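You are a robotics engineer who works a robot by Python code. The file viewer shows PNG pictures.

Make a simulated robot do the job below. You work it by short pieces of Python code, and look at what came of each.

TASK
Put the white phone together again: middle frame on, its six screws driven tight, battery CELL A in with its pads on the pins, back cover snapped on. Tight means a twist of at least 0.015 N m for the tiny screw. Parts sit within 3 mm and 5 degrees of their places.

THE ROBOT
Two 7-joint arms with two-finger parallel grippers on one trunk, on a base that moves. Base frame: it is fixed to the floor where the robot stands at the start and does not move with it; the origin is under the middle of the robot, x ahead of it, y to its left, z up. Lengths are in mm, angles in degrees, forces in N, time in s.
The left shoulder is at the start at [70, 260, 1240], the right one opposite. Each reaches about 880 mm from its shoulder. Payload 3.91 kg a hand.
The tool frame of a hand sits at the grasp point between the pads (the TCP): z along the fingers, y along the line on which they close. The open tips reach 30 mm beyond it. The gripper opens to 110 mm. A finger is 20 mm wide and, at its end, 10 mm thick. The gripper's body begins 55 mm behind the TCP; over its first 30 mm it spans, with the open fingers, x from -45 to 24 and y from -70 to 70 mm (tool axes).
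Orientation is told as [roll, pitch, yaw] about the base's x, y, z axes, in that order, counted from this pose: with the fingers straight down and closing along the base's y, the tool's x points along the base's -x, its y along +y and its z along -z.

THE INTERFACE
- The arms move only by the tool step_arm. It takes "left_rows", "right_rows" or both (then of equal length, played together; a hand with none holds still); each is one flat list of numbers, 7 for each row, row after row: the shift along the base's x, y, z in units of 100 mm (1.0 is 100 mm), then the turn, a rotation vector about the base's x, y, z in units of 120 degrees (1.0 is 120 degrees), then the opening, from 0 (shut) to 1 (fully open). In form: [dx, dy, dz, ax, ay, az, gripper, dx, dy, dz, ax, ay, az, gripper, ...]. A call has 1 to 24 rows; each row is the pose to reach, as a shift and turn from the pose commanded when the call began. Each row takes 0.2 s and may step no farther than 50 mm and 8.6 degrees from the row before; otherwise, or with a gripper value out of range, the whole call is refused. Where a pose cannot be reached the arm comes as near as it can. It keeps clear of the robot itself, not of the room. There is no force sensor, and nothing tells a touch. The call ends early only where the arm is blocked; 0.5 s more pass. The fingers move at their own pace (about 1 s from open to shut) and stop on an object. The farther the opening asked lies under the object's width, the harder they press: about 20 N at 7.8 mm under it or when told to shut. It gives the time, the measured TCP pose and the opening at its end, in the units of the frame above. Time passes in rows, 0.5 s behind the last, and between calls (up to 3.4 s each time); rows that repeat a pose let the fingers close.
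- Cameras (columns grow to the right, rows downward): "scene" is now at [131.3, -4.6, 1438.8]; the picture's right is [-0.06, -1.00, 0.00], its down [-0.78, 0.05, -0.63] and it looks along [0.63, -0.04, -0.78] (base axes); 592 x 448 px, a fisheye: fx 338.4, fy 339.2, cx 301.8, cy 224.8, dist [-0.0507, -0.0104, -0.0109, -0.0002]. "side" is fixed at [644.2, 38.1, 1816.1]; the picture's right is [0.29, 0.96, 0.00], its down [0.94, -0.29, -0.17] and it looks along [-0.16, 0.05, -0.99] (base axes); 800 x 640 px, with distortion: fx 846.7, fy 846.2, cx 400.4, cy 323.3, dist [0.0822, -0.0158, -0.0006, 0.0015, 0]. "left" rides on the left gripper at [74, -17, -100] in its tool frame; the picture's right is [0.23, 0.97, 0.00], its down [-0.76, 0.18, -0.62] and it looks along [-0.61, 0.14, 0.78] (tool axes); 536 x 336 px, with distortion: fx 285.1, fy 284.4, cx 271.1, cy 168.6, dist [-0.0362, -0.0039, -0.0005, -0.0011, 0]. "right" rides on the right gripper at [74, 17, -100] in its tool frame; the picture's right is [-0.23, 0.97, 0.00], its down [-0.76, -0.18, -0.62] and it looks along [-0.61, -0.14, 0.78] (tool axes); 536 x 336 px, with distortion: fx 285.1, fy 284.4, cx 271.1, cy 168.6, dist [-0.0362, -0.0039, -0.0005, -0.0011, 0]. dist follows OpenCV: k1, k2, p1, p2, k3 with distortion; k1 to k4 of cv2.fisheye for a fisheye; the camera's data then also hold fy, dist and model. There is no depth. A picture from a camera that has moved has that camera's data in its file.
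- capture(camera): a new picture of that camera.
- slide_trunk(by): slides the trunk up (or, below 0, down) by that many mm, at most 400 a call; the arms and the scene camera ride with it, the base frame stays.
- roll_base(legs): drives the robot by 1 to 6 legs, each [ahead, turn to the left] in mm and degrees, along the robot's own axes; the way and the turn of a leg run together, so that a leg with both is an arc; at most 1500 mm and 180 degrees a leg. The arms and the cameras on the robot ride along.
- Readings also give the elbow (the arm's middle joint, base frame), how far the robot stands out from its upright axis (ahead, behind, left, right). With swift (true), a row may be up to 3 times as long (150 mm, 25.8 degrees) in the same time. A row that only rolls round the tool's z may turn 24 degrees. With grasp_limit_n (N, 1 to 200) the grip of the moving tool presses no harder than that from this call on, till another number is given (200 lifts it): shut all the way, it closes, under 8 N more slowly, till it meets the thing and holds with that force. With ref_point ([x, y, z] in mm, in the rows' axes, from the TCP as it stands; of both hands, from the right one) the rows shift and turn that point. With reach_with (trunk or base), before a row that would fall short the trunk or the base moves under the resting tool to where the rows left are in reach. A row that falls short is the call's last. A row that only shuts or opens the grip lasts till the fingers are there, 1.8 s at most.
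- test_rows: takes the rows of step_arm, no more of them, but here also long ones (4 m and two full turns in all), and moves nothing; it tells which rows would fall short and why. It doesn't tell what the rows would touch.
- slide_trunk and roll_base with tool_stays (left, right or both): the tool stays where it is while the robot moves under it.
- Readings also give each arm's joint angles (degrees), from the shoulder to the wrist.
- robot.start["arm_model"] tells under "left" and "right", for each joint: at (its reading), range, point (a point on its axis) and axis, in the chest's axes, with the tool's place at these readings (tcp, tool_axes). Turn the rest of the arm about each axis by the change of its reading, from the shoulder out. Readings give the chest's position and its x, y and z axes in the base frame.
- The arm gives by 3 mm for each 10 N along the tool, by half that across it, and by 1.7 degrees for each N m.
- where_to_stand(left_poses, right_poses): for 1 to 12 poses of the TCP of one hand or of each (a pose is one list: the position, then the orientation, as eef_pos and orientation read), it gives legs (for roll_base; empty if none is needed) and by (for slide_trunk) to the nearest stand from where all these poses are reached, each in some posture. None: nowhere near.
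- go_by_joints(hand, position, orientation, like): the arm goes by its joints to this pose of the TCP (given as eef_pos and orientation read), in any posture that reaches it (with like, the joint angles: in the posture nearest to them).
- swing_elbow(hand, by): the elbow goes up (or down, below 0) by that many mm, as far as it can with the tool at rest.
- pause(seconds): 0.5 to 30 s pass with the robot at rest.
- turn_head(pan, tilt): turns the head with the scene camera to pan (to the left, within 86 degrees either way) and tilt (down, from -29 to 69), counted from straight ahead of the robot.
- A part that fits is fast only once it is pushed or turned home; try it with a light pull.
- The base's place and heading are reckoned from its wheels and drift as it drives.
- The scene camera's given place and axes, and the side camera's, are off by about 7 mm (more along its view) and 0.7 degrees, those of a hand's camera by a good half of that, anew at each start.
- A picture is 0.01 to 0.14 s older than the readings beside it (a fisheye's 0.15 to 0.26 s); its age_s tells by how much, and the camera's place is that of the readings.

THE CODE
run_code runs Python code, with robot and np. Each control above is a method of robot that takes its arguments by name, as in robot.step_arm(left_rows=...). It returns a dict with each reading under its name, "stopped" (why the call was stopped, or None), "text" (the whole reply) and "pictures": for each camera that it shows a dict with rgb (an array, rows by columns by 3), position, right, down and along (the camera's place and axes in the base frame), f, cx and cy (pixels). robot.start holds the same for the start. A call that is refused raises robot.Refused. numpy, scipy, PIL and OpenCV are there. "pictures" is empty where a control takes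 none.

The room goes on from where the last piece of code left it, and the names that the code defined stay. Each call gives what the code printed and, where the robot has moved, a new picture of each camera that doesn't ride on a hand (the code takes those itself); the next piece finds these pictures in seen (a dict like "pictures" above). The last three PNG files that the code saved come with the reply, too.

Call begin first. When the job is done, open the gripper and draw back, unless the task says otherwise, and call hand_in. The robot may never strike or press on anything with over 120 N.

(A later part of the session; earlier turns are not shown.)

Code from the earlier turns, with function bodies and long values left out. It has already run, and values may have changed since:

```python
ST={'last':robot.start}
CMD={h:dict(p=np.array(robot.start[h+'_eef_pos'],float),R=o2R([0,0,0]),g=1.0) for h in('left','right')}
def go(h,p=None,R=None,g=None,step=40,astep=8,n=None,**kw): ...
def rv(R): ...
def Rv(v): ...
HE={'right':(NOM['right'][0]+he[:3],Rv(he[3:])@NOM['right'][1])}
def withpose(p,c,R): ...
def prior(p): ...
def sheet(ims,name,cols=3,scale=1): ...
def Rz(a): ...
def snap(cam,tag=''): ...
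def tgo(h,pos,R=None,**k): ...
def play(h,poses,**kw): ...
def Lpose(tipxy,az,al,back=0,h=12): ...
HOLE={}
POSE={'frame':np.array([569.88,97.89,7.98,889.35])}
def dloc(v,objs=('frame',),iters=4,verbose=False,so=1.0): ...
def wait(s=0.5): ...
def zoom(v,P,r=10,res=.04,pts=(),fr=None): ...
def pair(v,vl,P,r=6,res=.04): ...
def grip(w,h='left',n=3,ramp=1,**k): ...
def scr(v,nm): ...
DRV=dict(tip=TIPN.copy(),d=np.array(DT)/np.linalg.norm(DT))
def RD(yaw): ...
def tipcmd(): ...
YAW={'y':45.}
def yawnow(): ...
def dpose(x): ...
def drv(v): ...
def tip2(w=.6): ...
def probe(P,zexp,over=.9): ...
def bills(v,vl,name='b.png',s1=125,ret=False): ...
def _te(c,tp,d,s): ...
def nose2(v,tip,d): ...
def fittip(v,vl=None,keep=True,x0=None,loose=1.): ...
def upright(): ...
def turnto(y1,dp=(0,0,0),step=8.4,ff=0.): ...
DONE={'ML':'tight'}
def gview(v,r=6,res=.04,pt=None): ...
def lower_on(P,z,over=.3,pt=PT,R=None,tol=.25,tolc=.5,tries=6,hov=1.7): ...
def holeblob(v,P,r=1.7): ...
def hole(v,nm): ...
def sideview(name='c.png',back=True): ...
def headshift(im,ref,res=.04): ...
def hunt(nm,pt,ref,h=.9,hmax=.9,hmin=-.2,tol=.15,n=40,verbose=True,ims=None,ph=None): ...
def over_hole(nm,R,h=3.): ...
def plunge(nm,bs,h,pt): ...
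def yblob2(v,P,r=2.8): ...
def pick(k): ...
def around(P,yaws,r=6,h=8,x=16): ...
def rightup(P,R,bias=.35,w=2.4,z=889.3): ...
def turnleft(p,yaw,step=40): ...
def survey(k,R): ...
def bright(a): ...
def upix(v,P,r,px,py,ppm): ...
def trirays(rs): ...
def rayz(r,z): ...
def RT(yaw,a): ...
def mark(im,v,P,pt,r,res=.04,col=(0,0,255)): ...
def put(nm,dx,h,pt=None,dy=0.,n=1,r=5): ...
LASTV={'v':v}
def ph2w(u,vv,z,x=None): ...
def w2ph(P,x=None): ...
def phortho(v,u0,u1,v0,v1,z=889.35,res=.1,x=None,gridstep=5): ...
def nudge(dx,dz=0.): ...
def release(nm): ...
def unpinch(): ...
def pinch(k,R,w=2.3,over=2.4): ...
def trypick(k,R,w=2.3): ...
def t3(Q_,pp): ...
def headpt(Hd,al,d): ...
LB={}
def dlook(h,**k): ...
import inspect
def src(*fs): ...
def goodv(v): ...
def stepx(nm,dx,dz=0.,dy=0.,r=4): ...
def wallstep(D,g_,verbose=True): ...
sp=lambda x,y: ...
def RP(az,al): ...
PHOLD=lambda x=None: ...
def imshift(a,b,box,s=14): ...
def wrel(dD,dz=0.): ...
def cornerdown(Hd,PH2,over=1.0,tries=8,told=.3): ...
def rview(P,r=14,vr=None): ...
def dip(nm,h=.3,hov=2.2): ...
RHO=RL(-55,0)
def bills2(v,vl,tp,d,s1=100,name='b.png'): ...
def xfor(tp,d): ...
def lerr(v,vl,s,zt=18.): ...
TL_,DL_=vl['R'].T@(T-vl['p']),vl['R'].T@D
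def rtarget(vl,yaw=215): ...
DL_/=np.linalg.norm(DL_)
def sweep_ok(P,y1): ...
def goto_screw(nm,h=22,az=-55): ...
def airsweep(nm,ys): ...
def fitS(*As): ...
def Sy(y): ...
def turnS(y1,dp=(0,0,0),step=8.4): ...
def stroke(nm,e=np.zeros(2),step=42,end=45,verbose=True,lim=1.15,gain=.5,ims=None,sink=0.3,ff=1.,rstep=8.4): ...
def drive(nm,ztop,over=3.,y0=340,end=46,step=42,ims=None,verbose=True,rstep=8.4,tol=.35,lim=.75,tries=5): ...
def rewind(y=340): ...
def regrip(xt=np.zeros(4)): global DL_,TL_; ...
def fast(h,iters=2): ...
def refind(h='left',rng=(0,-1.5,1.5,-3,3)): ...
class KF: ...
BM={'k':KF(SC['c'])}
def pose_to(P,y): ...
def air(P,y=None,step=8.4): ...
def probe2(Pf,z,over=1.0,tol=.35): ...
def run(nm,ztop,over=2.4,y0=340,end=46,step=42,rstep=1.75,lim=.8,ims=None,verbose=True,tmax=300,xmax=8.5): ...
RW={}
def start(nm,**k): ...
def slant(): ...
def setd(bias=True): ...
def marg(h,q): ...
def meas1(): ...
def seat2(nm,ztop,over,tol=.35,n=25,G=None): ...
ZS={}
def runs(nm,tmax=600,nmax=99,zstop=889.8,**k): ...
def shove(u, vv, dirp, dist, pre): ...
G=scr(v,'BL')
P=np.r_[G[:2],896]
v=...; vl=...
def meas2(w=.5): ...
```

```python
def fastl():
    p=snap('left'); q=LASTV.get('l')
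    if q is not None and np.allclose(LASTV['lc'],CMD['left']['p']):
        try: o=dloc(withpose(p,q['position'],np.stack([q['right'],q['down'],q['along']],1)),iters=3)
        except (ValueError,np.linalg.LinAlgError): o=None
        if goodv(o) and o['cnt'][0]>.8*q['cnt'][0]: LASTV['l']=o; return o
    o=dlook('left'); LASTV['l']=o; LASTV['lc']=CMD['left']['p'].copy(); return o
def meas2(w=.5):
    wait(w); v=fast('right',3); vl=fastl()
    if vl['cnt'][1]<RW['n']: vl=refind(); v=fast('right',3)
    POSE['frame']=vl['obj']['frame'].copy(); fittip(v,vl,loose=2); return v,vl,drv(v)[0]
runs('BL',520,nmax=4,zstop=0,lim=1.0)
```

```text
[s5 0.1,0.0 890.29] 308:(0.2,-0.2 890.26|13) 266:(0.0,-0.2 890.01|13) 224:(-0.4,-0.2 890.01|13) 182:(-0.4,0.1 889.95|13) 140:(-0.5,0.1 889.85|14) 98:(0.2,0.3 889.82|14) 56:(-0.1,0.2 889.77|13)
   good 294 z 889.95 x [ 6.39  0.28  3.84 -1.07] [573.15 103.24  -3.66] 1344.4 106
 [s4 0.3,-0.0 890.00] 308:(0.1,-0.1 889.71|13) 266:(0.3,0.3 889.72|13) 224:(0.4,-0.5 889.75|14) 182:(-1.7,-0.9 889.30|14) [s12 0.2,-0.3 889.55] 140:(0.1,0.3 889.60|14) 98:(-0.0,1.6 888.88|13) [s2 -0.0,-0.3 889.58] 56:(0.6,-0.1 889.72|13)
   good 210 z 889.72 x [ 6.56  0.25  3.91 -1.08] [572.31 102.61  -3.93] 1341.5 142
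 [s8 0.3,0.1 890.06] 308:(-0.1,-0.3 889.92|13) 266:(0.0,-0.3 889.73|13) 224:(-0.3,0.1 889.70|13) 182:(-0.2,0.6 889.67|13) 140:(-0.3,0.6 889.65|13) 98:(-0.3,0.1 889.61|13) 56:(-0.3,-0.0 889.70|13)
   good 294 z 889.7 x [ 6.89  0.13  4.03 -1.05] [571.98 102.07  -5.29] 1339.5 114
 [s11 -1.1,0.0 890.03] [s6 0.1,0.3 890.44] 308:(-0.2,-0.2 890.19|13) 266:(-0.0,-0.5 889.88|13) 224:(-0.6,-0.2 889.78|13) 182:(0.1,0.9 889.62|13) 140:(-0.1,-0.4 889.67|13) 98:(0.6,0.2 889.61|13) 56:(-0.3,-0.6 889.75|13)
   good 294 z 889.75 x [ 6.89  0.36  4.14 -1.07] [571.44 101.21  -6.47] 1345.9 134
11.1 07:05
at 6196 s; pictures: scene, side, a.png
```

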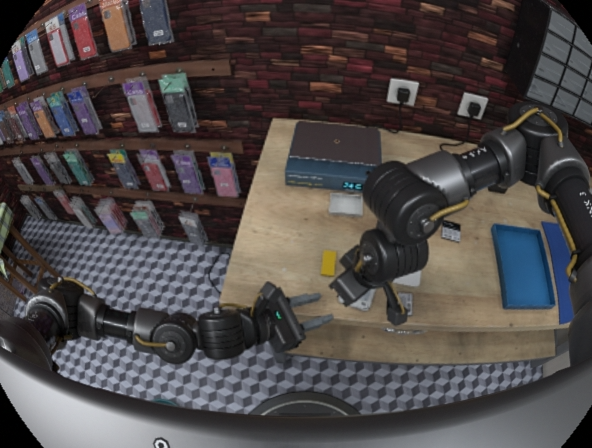

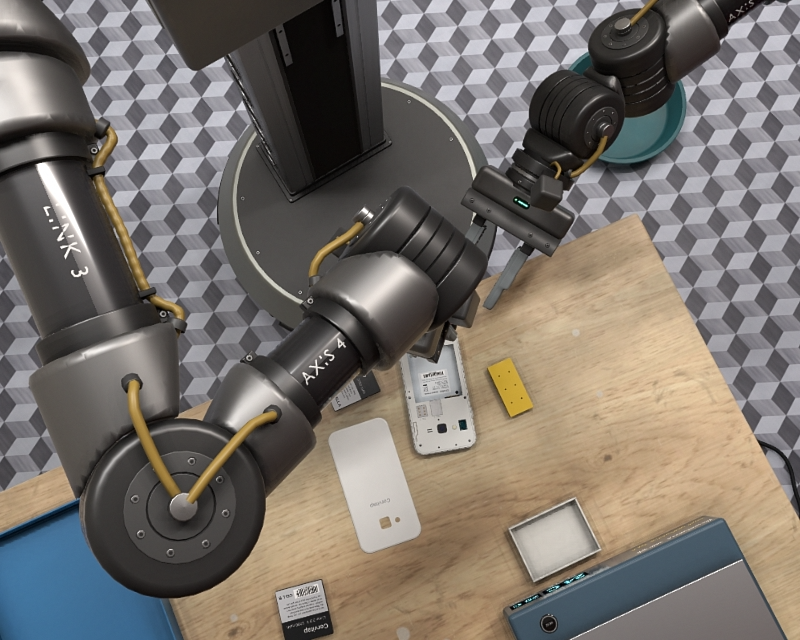

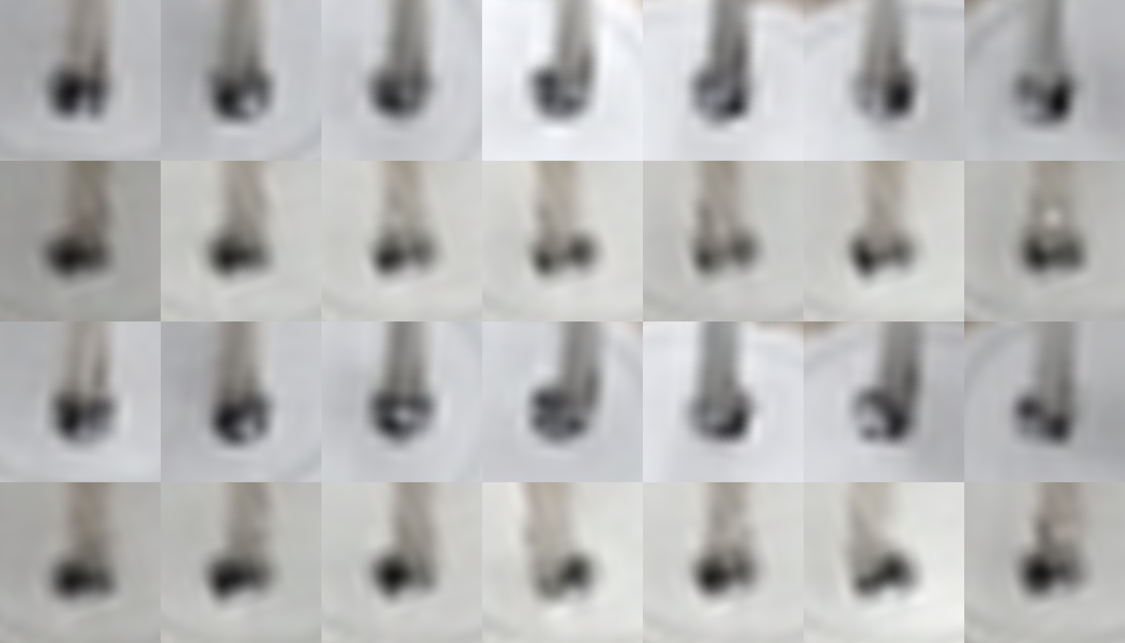

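```python
DONE['BL']='seated'
air(np.r_[scr(LASTV['r'],'BL')[:2],896])
P,R=Lpose(ph2w(-10,0,0),-55,25,62,26); go('left',CMD['left']['p']+[0,0,12]); assert tgo('left',P+[0,0,8],R,step=20) and tgo('left',P,R); RW['n']=16
shove(4,-19,(1,0),10,5.6); shove(-39,-19,(0,-1),8,5.1); shove(2,22,(0,1),9,4.9)
```

```text
[  9.72 -18.92 887.01] [572.28 101.15  -6.28]
[  9.75 -19.14 887.87] [573.5  100.77  -5.9 ]
[  9.7  -18.84 887.65] [575.42 100.87  -5.29]
[  9.78 -19.41 887.49] [577.9  100.04  -4.81]
[ 10.67 -22.08 888.4 ] [580.37  99.88  -4.25]
[-39.52 -24.22 887.85] [580.32  98.92  -3.8 ]
[-40.02 -23.99 887.49] [579.95  97.86  -2.93]
[-39.54 -24.07 888.57] [579.85  96.37  -1.82]
[-39.93 -24.04 888.31] [579.6   94.93  -0.92]
[  1.68  27.67 888.72] [579.54  95.53  -0.99]
refind [579.66  98.51  -1.01 889.35] [132, 31]
[  1.93  27.71 888.42] [579.66  98.51  -1.01]
[  2.1   27.67 888.24] [579.93 100.78  -1.16]
[  2.57  25.87 885.96] [579.87 104.22  -1.02]
at 6233 s; pictures: scene, side
```

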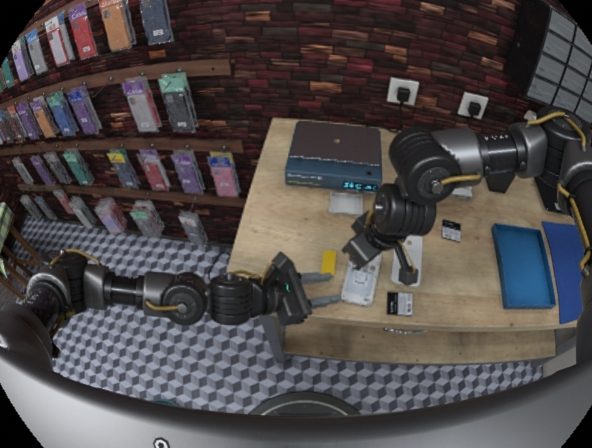

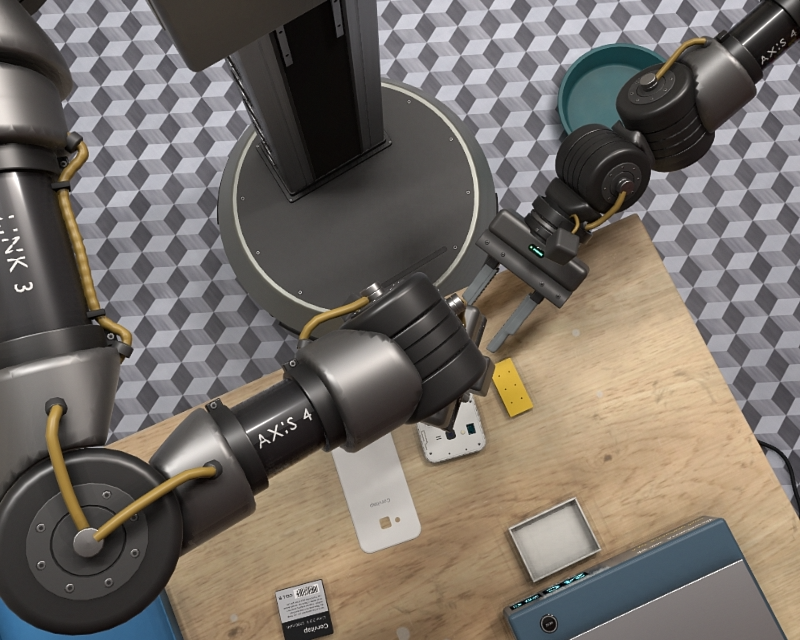

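```python
def fast(h,iters=3):
    p=snap(h);tp,tR,_=prior(p);t,Rh=HE[h];R=LB[h][1]@tR;cands=[(tp+LB[h][0],R)]
    if h in FP: cands.append((CMD[h]['p']+FP[h][0],FP[h][1]@CMD[h]['R']))
    best=None
    for P,R in cands[::-1]:
        try:
            o=dloc(withpose(p,P+R@t,R@Rh),iters=3); o=dloc(o,iters=2)
        except (ValueError,np.linalg.LinAlgError): o=None
        if o is not None and (best is None or o['cnt'][0]>best['cnt'][0]): best=o
    o=best if goodv(best) else dlook(h)
    LB[h]=(.7*LB[h][0]+.3*(o['p']-tp),Rv(.3*rv(o['R']@tR.T@LB[h][1].T))@LB[h][1]); FP[h]=(o['p']-CMD[h]['p'],o['R']@CMD[h]['R'].T); return o
FP={}
v,vl,t=start('BR',h=25,az=-50); RW['n']=10
sheet([bright(zoom(q,scr(q,'BR')+[0,0,1],5,.03,[scr(q,'BR')+[0,0,1.2]])[0]) for q in (v,vl)],'b.png',2,1.3)
ZS['BR']=891.2; runs('BR',480,lim=1.0)
```

```text
BR [-0.31 -1.85  8.14] [223, 20] [87, 25] [579.97 104.69  -1.   889.35] [579.94 104.22  -0.92 889.35] [ 0.   -0.08  0.39]
 [s1 -0.7,0.2 891.32] [s8 0.2,-0.2 891.27] 308:(0.7,-0.5 891.21|14) 266:(0.3,-1.0 891.02|14) [s18 0.4,-0.5 891.09] 224:(-0.1,-0.4 891.05|13) 182:(-0.1,0.3 891.05|14) 140:(0.1,0.1 891.02|13) 98:(-0.3,-0.2 890.97|14) 56:(-0.2,-1.0 891.00|14)
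   good 210 z 891.05 x [ 7.11  0.36  4.09 -1.34] [580.33 104.33  -1.46] 1344.2 200
 [s7 -0.0,-0.2 891.05] 308:(-0.0,-0.2 890.87|14) 266:(-0.6,0.2 890.61|13) 224:(-0.4,0.5 890.64|14) 182:(-0.2,0.3 890.75|14) 140:(0.1,0.1 890.76|14) 98:(-0.0,-0.2 890.68|14) 56:(-0.1,-0.4 890.78|14)
   good 294 z 890.75 x [ 7.83 -0.03  4.18 -1.29] [579.85 104.48  -2.25] 1348.8 120
 [s14 -0.2,-0.1 891.01] 308:(-0.0,0.1 890.73|14) 266:(0.1,-0.1 890.47|14) 224:(-0.0,-0.2 890.51|14) 182:(-0.1,-0.2 890.43|14) 140:(-0.5,-0.6 890.49|14) 98:(-0.5,-0.1 890.49|14) 56:(-0.6,-0.3 890.61|14)
   good 294 z 890.49 x [ 7.91  0.48  4.4  -1.18] [580.36 104.62  -2.95] 1355.5 135
 [s6 -0.2,-0.0 890.83] 308:(-0.1,-0.2 890.66|14) 266:(-0.2,-0.3 890.37|14) 224:(-0.2,-0.4 890.30|14) 182:(-0.4,-0.5 890.25|14) 140:(-0.0,-0.4 890.27|14) 98:(-0.2,-0.2 890.30|14) 56:(-0.5,-0.6 890.37|14)
   good 294 z 890.3 x [ 7.94  0.42  4.53 -1.27] [580.65 104.67  -3.38] 1356.8 115
11.1 07:17
at 6499 s; pictures: scene, side, b.png, a.png
```

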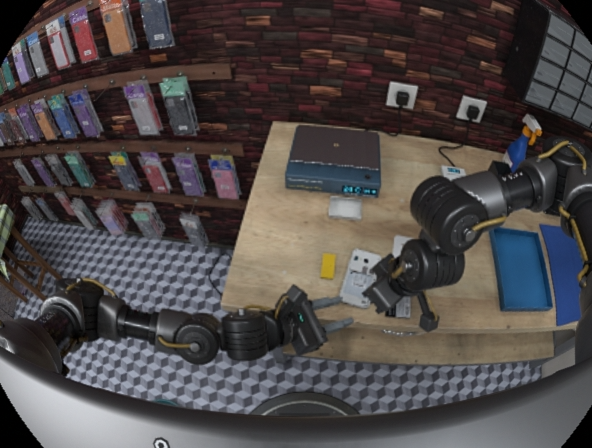

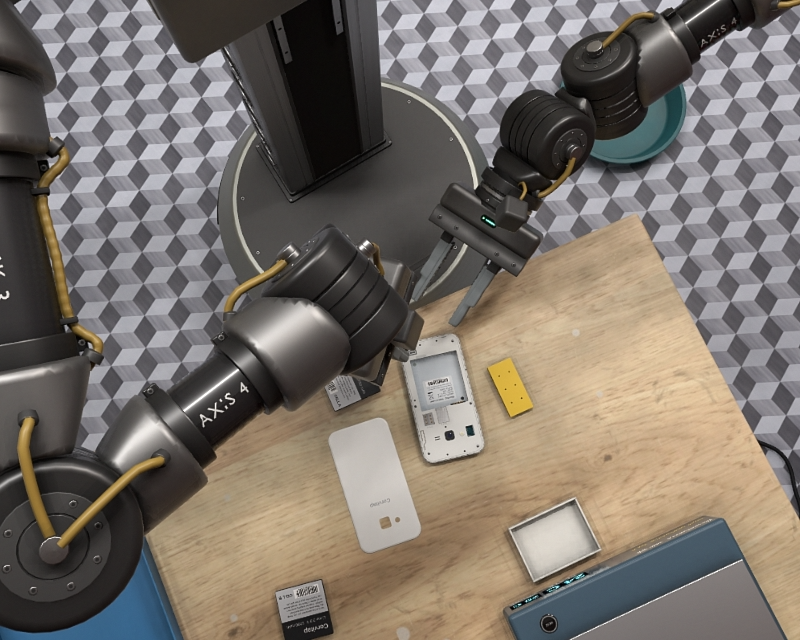

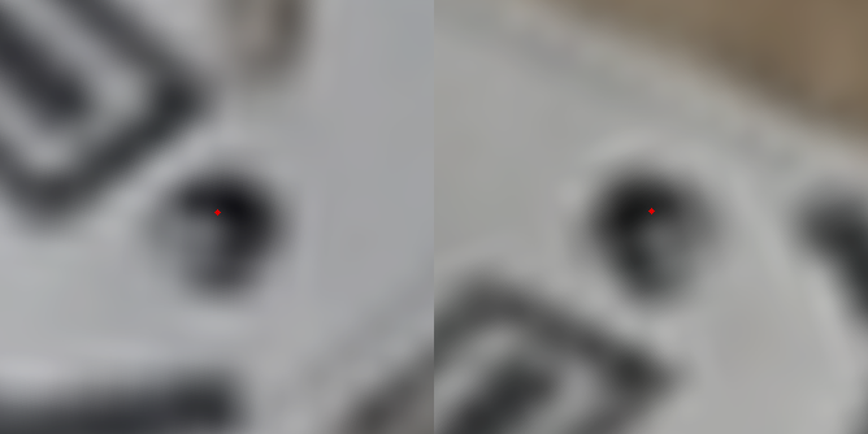

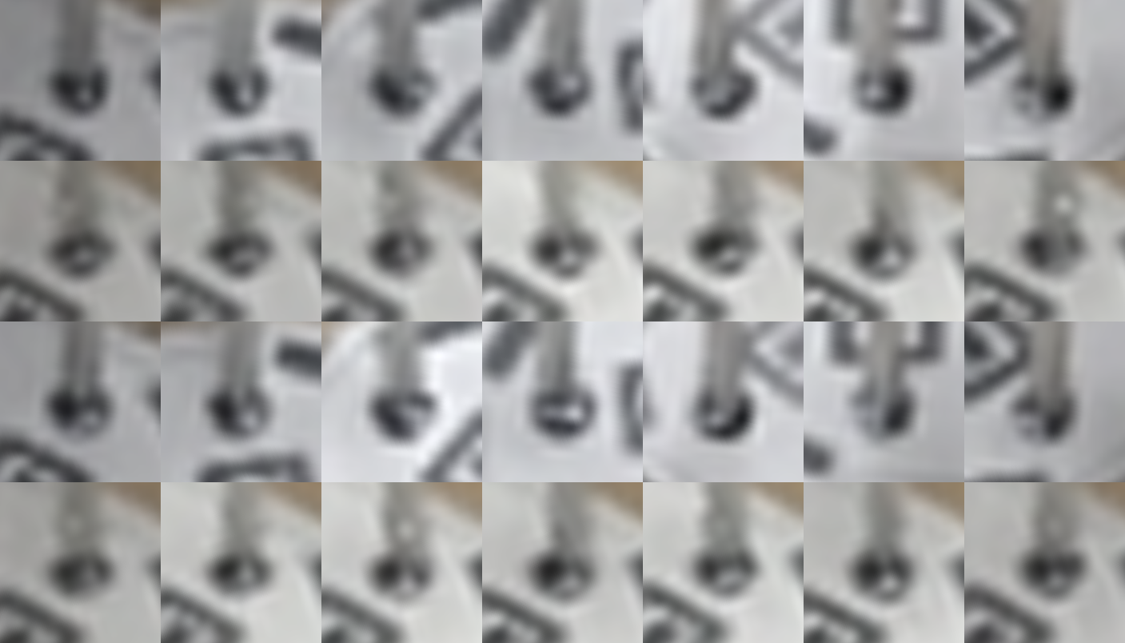

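```python
runs('BR',600,nmax=4,zstop=0,lim=1.0)
```

```text
[s8 0.4,-0.2 890.52] 308:(0.2,-0.4 890.41|14) 266:(0.1,-0.6 890.16|14) 224:(-0.6,-0.0 890.06|14) 182:(0.1,0.2 890.06|14) 140:(0.2,0.1 890.03|14) 98:(-0.1,-0.3 890.03|14) 56:(-0.3,-0.4 890.03|14)
   good 294 z 890.06 x [ 8.47 -0.12  4.56 -1.2 ] [580.15 105.36  -4.26] 1360.6 130
 [s9 0.2,-0.3 890.26] 308:(-0.1,-0.4 890.10|14) 266:(-0.4,-0.3 889.85|14) 224:(-0.6,0.0 889.82|14) 182:(-0.1,0.2 889.82|14) 140:(0.2,0.1 889.85|14) 98:(0.3,0.1 889.73|14) 56:(0.1,-0.6 889.84|15)
   good 294 z 889.84 x [ 8.74  0.28  4.63 -1.26] [581.35 106.34  -4.91] 1365.0 117
 [s12 0.4,0.3 889.96] 308:(0.6,-0.1 889.81|14) 266:(0.1,-0.5 889.68|14) 224:(-1.0,0.9 889.65|14) [s2 0.0,0.2 889.57] 182:(0.4,-0.2 889.63|14) 140:(-0.3,0.5 889.69|14) 98:(-0.5,0.8 889.66|14) 56:(-0.4,-0.6 889.67|14)
   good 252 z 889.67 x [ 8.23  0.31  4.8  -1.49] [580.68 106.16  -5.96] 1360.7 120
 [s2 -0.2,-0.0 889.82] 308:(-0.8,0.7 889.69|14) [s3 0.1,0.2 889.62] 266:(-0.5,-0.1 889.58|14) 224:(-0.4,-0.2 889.64|14) 182:(0.4,-0.1 889.60|14) 140:(0.0,0.3 889.63|14) 98:(0.2,0.3 889.64|14) 56:(0.2,-0.3 889.76|14)
   good 252 z 889.63 x [ 8.43  0.31  4.98 -1.39] [580.49 105.72  -7.15] 1355.8 102
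11.1 07:25
at 6741 s; pictures: scene, side, a.png
```

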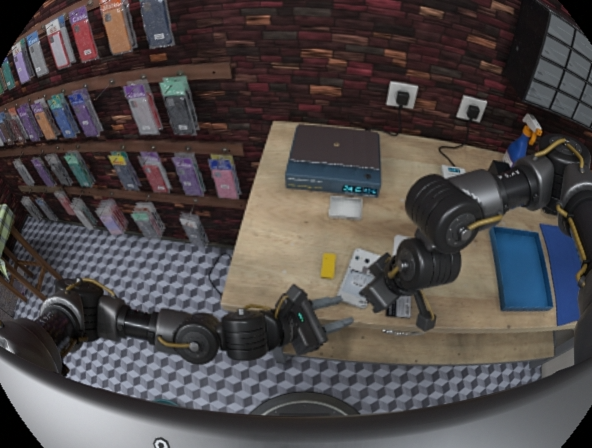

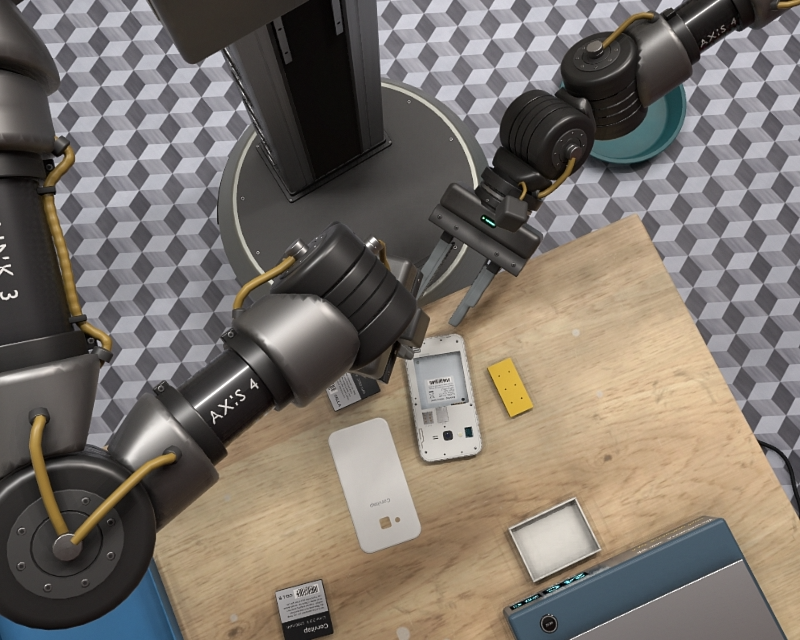

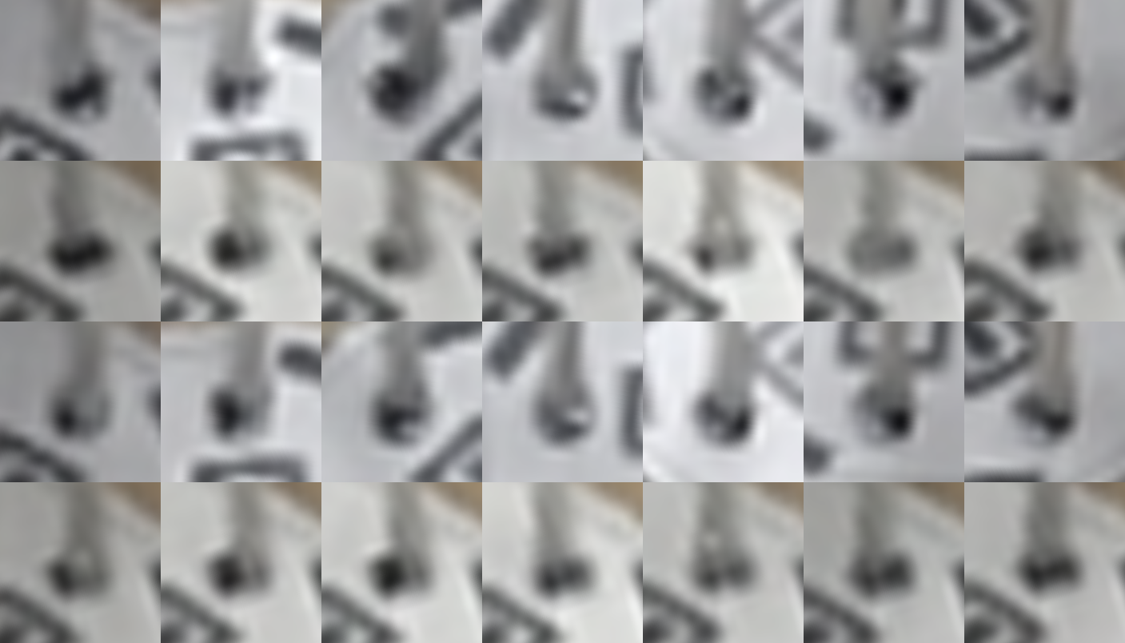

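```python
DONE['BR']='seated'; TIGHT={}
def tighten(nm,over=5.4,y0=224,need=3,step=30,ztop=889.65):
    k=BM['k']; G=scr(LASTV['r'],nm); air(np.r_[G[:2],ztop+3.5]); setd(); 
    for y in np.linspace(yawnow(),y0,3)[1:]:
        air(np.r_[G[:2],ztop+3.5],y); v,vl,t=meas2(); k.up(y,t-tipcmd()); LASTV['r']=v
    good=0; seated=False; ims=[]; n_=0
    while good<need and yawnow()>80 and n_<12:
        n_+=1
        if not seated:
            v,vl,t,n=seat2(nm,ztop,3.0); e=(t-scr(v,nm))[:2]
            if np.hypot(*e)>.55: continue
            air(np.r_[scr(v,nm)[:2]-.3*e,ztop-over]); v,vl,t=meas2(); e=(t-scr(v,nm))[:2]; seated=np.hypot(*e)<.65
            print('  pressed',e,t[2].round(2),'give',(t-tipcmd()-k.b(yawnow()))[2].round(1),DRV['x'],POSE['frame'][:3])
            if not seated: continue
        setd(); y=yawnow()-step; air(np.r_[scr(v,nm)[:2]-.4*e,ztop-over],y,step=1.75); v,vl,t=meas2(); LASTV['r']=v; e=(t-scr(v,nm))[:2]; gv=(t-tipcmd()-k.b(y))[2]
        print('  ',y,e,t[2].round(2),'give',gv.round(1),DRV['x'],POSE['frame'][:3],ST['last']['right_width']); ims.append(np.vstack(pair(v,vl,scr(v,nm)+[0,0,1],4,.04)))
        if np.hypot(*e)<.65: good+=1; TIGHT.setdefault(nm,[]).append(round(gv,1))
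        elif np.hypot(*e)>.85: seated=False
        if not 9.5<slant()<20: break
    air(np.r_[scr(v,nm)[:2],ztop+.5]); air(np.r_[scr(v,nm)[:2],ztop+6]); print(nm,TIGHT.get(nm))
    return ims
ims=tighten('BR'); sheet(ims,'a.png',7,1)
```

```text
pressed [ 0.31 -0.23] 889.48 give 5.2 [ 8.47  0.23  4.78 -1.71] [580.46 105.77  -7.22]
   194.0 [-0.09  0.11] 889.55 give 5.2 [ 8.52  0.31  4.85 -1.59] [580.46 105.71  -7.4 ] 11.1
   164.0 [0.03 0.66] 889.56 give 5.3 [ 8.47  0.31  4.87 -1.57] [580.43 105.67  -7.59] 11.1
   134.0 [-0.04  0.87] 889.61 give 5.3 [ 8.6   0.49  4.96 -1.46] [580.36 105.5   -7.79] 11.1
  pressed [0.2 0.1] 889.65 give 5.4 [ 9.58  0.81  4.81 -1.36] [580.45 105.56  -7.82]
   104.0 [0.34 0.87] 889.54 give 5.2 [ 9.18  0.78  4.72 -1.33] [580.45 105.75  -8.18] 11.4
  pressed [0.01 0.19] 889.5 give 5.2 [ 9.7   0.87  4.58 -1.28] [580.3  105.78  -8.22]
   74.0 [0.1  0.44] 889.61 give 5.0 [ 9.41  0.8   4.97 -0.97] [580.52 106.09  -8.6 ] 11.4
BR [np.float64(5.2), np.float64(5.0)]
at 6789 s; pictures: scene, side, a.png
```

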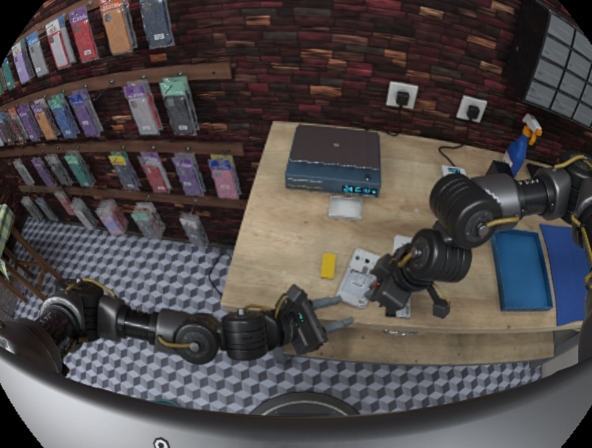

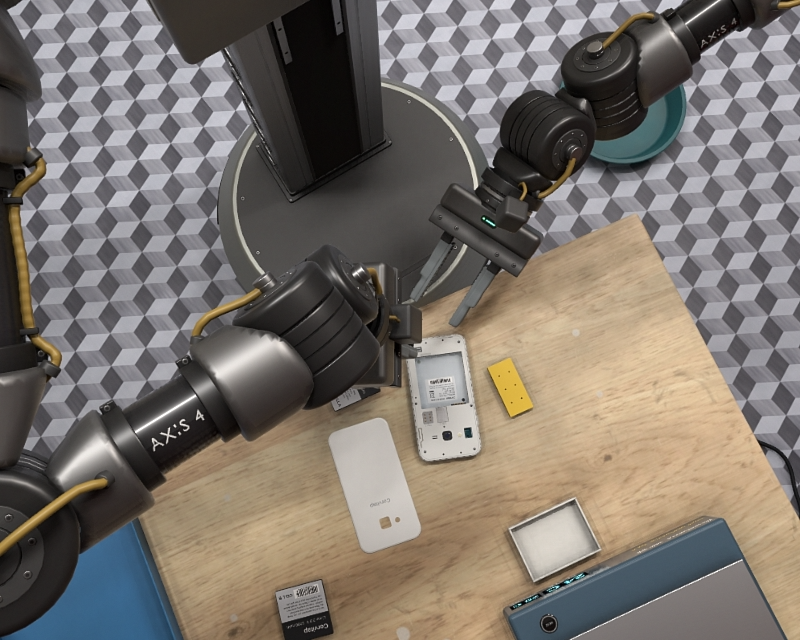

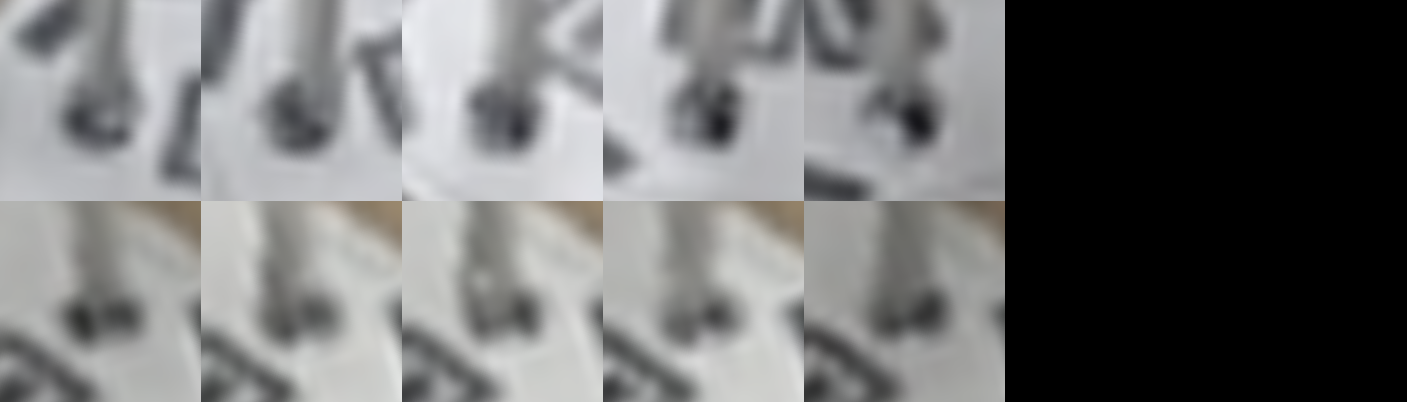

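```python
DONE['BR']='tight'; allims=[]
for nm,kw,n in [('BL',dict(az=-48),10),('ML',dict(),16),('MR',dict(h=25),16)]:
    RW['n']=n; start(nm,**kw); allims+=tighten(nm,over=5.7)[:4]; DONE[nm]='tight'
sheet(allims,'a.png',6,1)
```

```text
BL [0.81 0.16 8.62] [177, 41] [120, 16] [580.61 106.55  -8.49 889.35] [580.69 105.95  -8.58 889.35] [-0.11  0.1   0.02]
  pressed [-0.06 -0.2 ] 889.54 give 5.6 [ 9.33  0.65  4.94 -1.18] [580.66 105.84  -8.76]
   194.0 [0.05 0.45] 889.57 give 5.6 [ 9.31  0.61  4.9  -1.15] [580.59 105.8   -9.01] 11.4
   164.0 [0.03 0.85] 889.53 give 5.5 [ 9.51  0.76  4.82 -1.09] [580.29 105.83  -9.27] 11.4
  pressed [-0.13  0.47] 889.5 give 5.5 [ 9.39  0.68  4.8  -1.12] [580.26 105.9   -9.4 ]
   134.0 [0.1  1.18] 889.5 give 5.5 [ 9.29  0.73  4.85 -1.11] [580.11 106.28  -9.49] 11.1
  pressed [0.47 0.04] 889.47 give 5.5 [ 9.5   0.87  4.8  -1.04] [579.94 106.18  -9.56]
   104.0 [0.32 0.78] 889.4 give 4.8 [ 9.22  0.92  4.63 -0.42] [579.58 106.6   -9.82] 11.3
   74.0 [0.04 1.51] 888.63 give 3.7 [7.29 0.26 3.92 0.34] [579.48 106.69  -9.9 ] 11.3
BL [np.float64(5.6)]
ML [-1.31 -0.99  8.62] [160, 31] [162, 38] [579.47 106.43  -9.42 889.35] [579.5  105.96  -9.62 889.35] [ 0.22 -0.08  0.08]
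  pressed [-0.29 -0.41] 889.44 give 3.8 [7.5  0.35 4.67 3.12] [579.5  106.04  -9.65]
   194.0 [-0.12 -0.03] 889.58 give 5.1 [7.21 0.17 4.93 3.62] [579.48 106.12  -9.69] 11.1
   164.0 [0.73 0.78] 889.59 give 5.3 [7.07 0.11 4.8  3.97] [579.51 106.19  -9.76] 11.1
  pressed [0.45 0.46] 889.65 give 5.6 [7.48 0.47 4.82 4.16] [579.88 106.17 -10.02]
   134.0 [0.23 1.1 ] 889.44 give 4.0 [7.96 0.27 4.56 5.72] [579.75 106.32 -10.16] 11.1
  pressed [0.1  0.11] 889.6 give 5.6 [9.49 0.32 4.45 6.28] [579.71 106.43 -10.24]
   104.0 [0.16 0.74] 889.56 give 4.6 [8.3  0.49 4.46 7.17] [579.57 106.61 -10.31] 11.1
   74.0 [0.57 0.82] 889.5 give 4.4 [6.66 0.58 4.55 8.11] [579.57 106.76 -10.43] 11.1
ML [np.float64(5.1)]
MR [1.   1.57 5.14] [128, 25] [124, 33] [579.63 107.25 -10.38 889.35] [579.65 106.81 -10.44 889.35] [ 0.05 -0.04  0.03]
Traceback (most recent call last):
  File "code284", line 3, in <module>
    RW['n']=n; start(nm,**kw); allims+=tighten(nm,over=5.7)[:4]; DONE[nm]='tight'
                                       ~~~~~~~^^^^^^^^^^^^^
  File "code283", line 5, in tighten
    air(np.r_[G[:2],ztop+3.5],y); v,vl,t=meas2(); k.up(y,t-tipcmd()); LASTV['r']=v
    ~~~^^^^^^^^^^^^^^^^^^^^^^^^^
  File "code254", line 18, in air
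    ok=play('right',[pose_to(P0+(P-P0)*(i+1)/n,y0+(y-y0)*(i+1)/n) for i in range(n)]); assert ok; YAW['y']=y
  File "code36", line 12, in play
    r=robot.step_arm(**{h+'_rows':rows_of(h,ch)},**kw); ST['last']=r
Refused: row 1 steps farther than a row can; nothing moved
at 6936 s; pictures: scene, side
```

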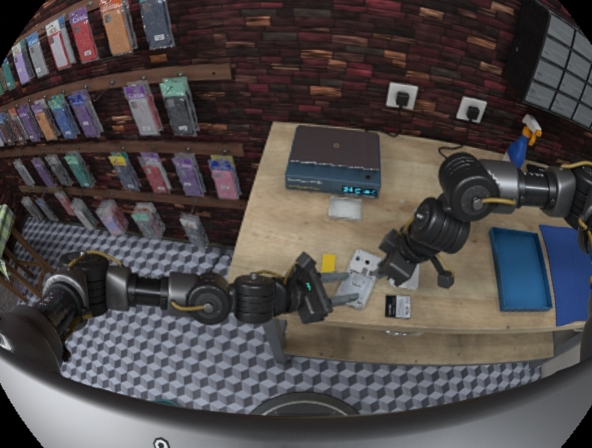

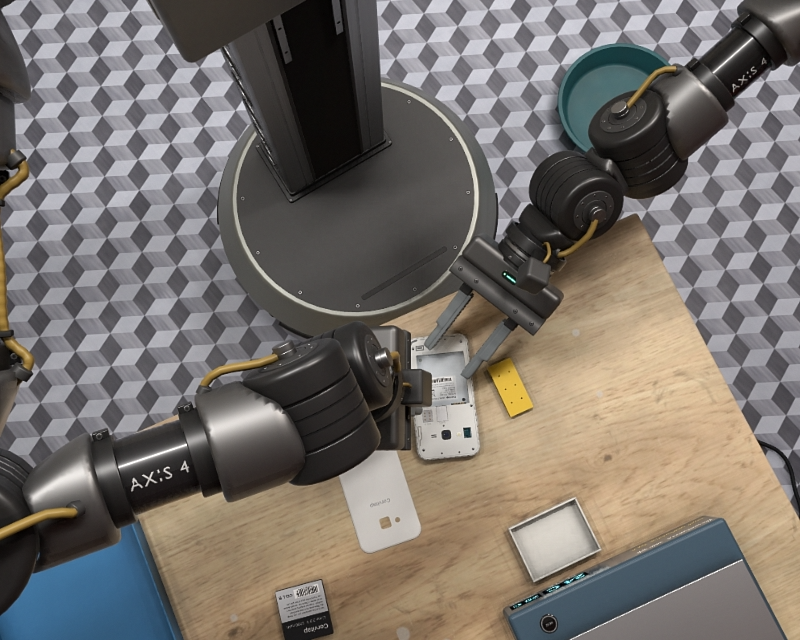

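```python
regrip([8.6,0,5.6,-1.],35)
TS=inspect.getsource(tighten).replace("air(np.r_[G[:2],ztop+3.5]); setd(); ","air(np.r_[G[:2],ztop+3.5]); setd(); air(np.r_[G[:2],ztop+3.5])").replace("scr(v,nm)[:2]-.4*e,ztop-over","scr(v,nm)[:2]-.4*e+LOFF,ztop-over").replace("scr(v,nm)[:2]-.3*e,ztop-over","scr(v,nm)[:2]-.3*e+LOFF*.5,ztop-over")
exec(TS); LOFF=np.array([-.15,-.9]); allims=[]
for nm,kw,n in [('MR',dict(h=25),16),('TR',dict(h=25),16)]:
    RW['n']=n; setd(); start(nm,**kw); allims+=tighten(nm,over=5.15)[:4]; DONE[nm]='tight'
sheet(allims,'a.png',6,1)
```

```text
before [6.01 0.6  4.82 8.27]
left err [-0.46 -0.59 -0.23] [1.   0.01 0.01]
[-12.82   0.24  17.65] [1.   0.   0.01]
NOTE None ['right hand out of reach, approached as far as the arm can: row 2 (row 2: joint 5, 7 at its end (1 is at the shoulder); short by 5.0 mm and 1.0 degrees)']
NOTE None ['right hand out of reach, approached as far as the arm can: row 1 (row 1: joint 5, 7 at its end (1 is at the shoulder); short by 4.0 mm and 1.0 degrees)']
NOTE None ['right hand out of reach, approached as far as the arm can: row 1 (row 1: joint 5, 7 at its end (1 is at the shoulder); short by 4.0 mm and 1.0 degrees)']
right err [-2.02  0.29  0.16] [-0.37 -0.06 -0.43]
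Traceback (most recent call last):
  File "code285", line 1, in <module>
    regrip([8.6,0,5.6,-1.],35)
    ~~~~~~^^^^^^^^^^^^^^^^^^^^
AssertionError
at 6961 s; pictures: scene, side
```

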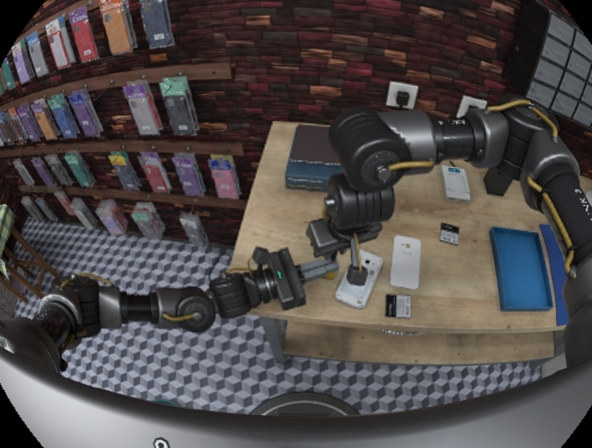

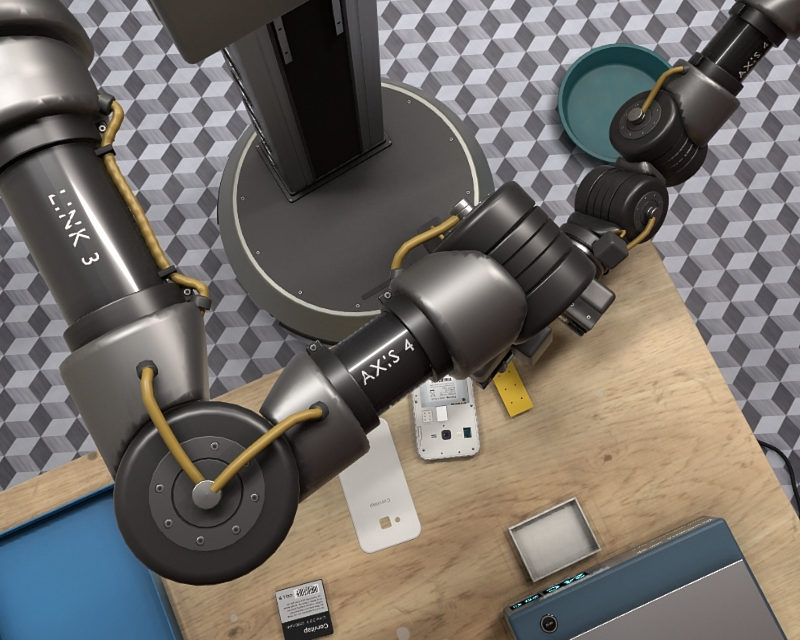

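```python
wait(.5); v=dlook('right'); vl=dlook('left'); CMD['right']['p']=v['p'].copy(); CMD['right']['R']=v['R'].copy(); CMD['right']['g']=21/110
T,D=vl['p']+vl['R']@TL_,vl['R']@DL_; c=CMD['right']
print(play('right',[(T+Rz(a)@(c['p']-T),Rz(a)@c['R'],c['g']) for a in (5,10,15,20)])); wait(.6); v=dlook('right'); vl=dlook('left'); yw=55
for k in range(6):
    T,D=vl['p']+vl['R']@TL_,vl['R']@DL_; R=RD(yw); R=Rv(np.degrees(np.cross(R@DRV['d'],D)))@R; e=T-R@DRV['tip']-v['p']; er=rv(R@v['R'].T); print(e,er)
    if k and np.abs(e).max()<.8 and np.linalg.norm(er)<.5: break
    go('right',CMD['right']['p']+e,Rv(er)@CMD['right']['R'],step=5,astep=3); wait(.6); v=dlook('right'); vl=dlook('left')
assert np.abs(e).max()<1.6
w=grip(0,'right',n=5,ramp=4); assert 10.5<w<12.5,w
grip(40,'left',n=3,ramp=3); go('left',CMD['left']['p']-RHO[:,2]*45,step=15); wait(.6); v=dlook('right'); vl=dlook('left')
for i in range(3): fittip(v,vl,loose=3)
print('after',DRV['x'],v['dres'],w,slant()); setd(False); YAW['y']=yw; bills2(v,vl,*dpose(DRV['x'])); print(rv(v['R']@CMD['right']['R'].T))
```

```text
True
[ 0.18 -0.6   0.48] [0.81 0.11 0.17]
[-0.19  0.06 -0.93] [-0.16 -0.16 -0.35]
[-0.31 -0.23  0.21] [-0.15 -0.18  0.15]
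after [ 9.11 -0.05  5.01 -0.51] [ 1.72 -0.41  0.53  0.18  1.47 -1.1 ] 11.8 14.548925999501478
[ 0.15 -0.11 -0.43]
at 6973 s; pictures: scene, side, b.png
```

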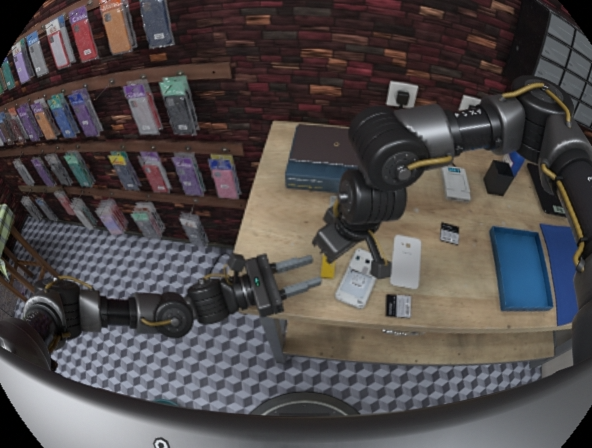

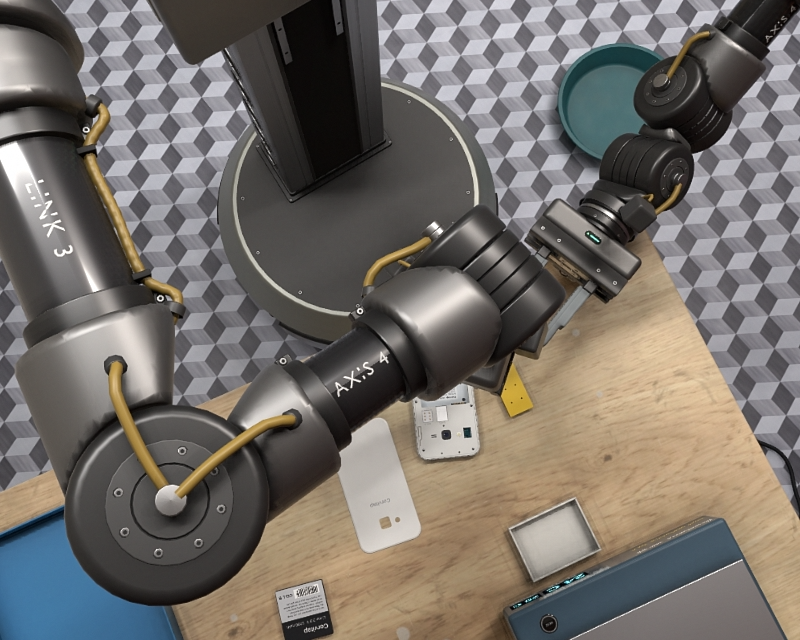

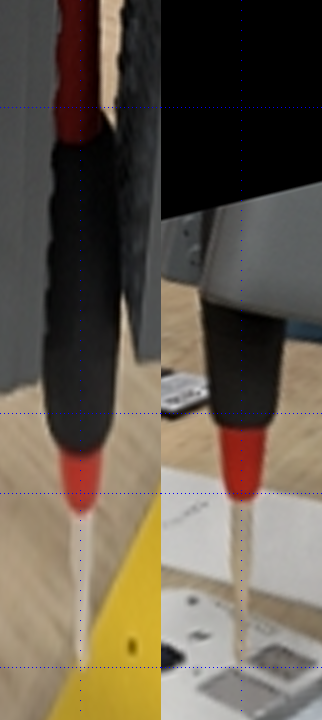

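```python
TS=inspect.getsource(tighten).replace("air(np.r_[G[:2],ztop+3.5]); setd(); ","air(np.r_[G[:2],ztop+3.5]); setd(); air(np.r_[G[:2],ztop+3.5])").replace("scr(v,nm)[:2]-.4*e,ztop-over","scr(v,nm)[:2]-.4*e+LOFF,ztop-over").replace("scr(v,nm)[:2]-.3*e,ztop-over","scr(v,nm)[:2]-.3*e+LOFF*.5,ztop-over")
exec(TS); LOFF=np.array([-.15,-.9]); allims=[]; FP.clear()
for nm,kw,n in [('MR',dict(h=25),16),('TR',dict(h=25),16)]:
    RW['n']=n; setd(); start(nm,**kw); allims+=tighten(nm,over=5.15)[:4]; DONE[nm]='tight'
sheet(allims,'a.png',6,1)
```

```text
MR [-0.83 -2.    8.44] [185, 16] [128, 32] [579.69 107.2  -10.41 889.35] [579.7  106.77 -10.44 889.35] [0.02 0.04 0.15]
  pressed [-0.07 -0.25] 889.49 give 5.0 [ 8.72  0.02  4.88 -0.76] [579.63 106.86 -10.47]
   194.0 [-0.25  0.07] 889.38 give 2.9 [7.97 0.52 4.41 1.19] [579.65 106.82 -10.5 ] 11.4
   164.0 [-0.31  0.7 ] 889.52 give 4.2 [7.92 0.7  4.43 2.05] [579.67 106.87 -10.59] 11.4
   134.0 [-0.26  0.95] 889.45 give 3.8 [7.25 0.5  4.45 3.15] [579.7  106.95 -10.73] 11.4
  pressed [0.55 0.63] 889.6 give 5.0 [7.37 0.68 4.59 3.59] [579.67 107.01 -10.75]
  pressed [-0.05  0.37] 889.63 give 5.1 [7.47 0.87 4.51 3.65] [579.51 106.84 -10.87]
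   104.0 [-0.02  0.72] 888.83 give 3.4 [5.72 0.17 3.73 4.46] [579.61 106.87 -10.98] 11.4
   74.0 [0.17 0.63] 888.38 give 3.6 [ 4.69 -0.34  3.53  4.71] [579.6  106.85 -11.02] 11.4
MR [np.float64(2.9), np.float64(3.6)]
TR [-0.23  1.83  8.96] [119, 36] [169, 23] [579.56 107.28 -11.01 889.35] [579.54 106.89 -11.04 889.35] [-0.3   0.4   0.33]
  pressed [-0.09  0.82] 889.46 give 4.5 [5.32 0.61 4.72 6.42] [579.47 106.94 -11.05]
  pressed [0.08 0.05] 889.46 give 4.4 [4.36 0.83 4.77 7.05] [579.47 106.99 -11.03]
   194.0 [-0.29 -0.16] 889.47 give 4.1 [4.28 0.58 4.8  7.92] [579.46 107.04 -11.2 ] 11.4
   164.0 [-0.84 -0.  ] 889.54 give 4.2 [3.86 0.74 4.84 8.81] [579.51 107.13 -11.24] 11.4
   134.0 [-0.06  0.43] 889.63 give 4.9 [3.74 0.72 5.   9.  ] [579.68 107.18 -11.36] 11.4
   104.0 [-0.63 -0.27] 889.57 give 4.9 [3.83 0.58 5.16 9.18] [579.73 107.17 -11.6 ] 11.4
   74.0 [-0.08 -0.45] 889.63 give 5.0 [3.92 0.62 5.23 9.28] [579.93 107.21 -11.75] 11.4
TR [np.float64(4.1), np.float64(4.9), np.float64(5.0)]
at 7093 s; pictures: scene, side, a.png
```

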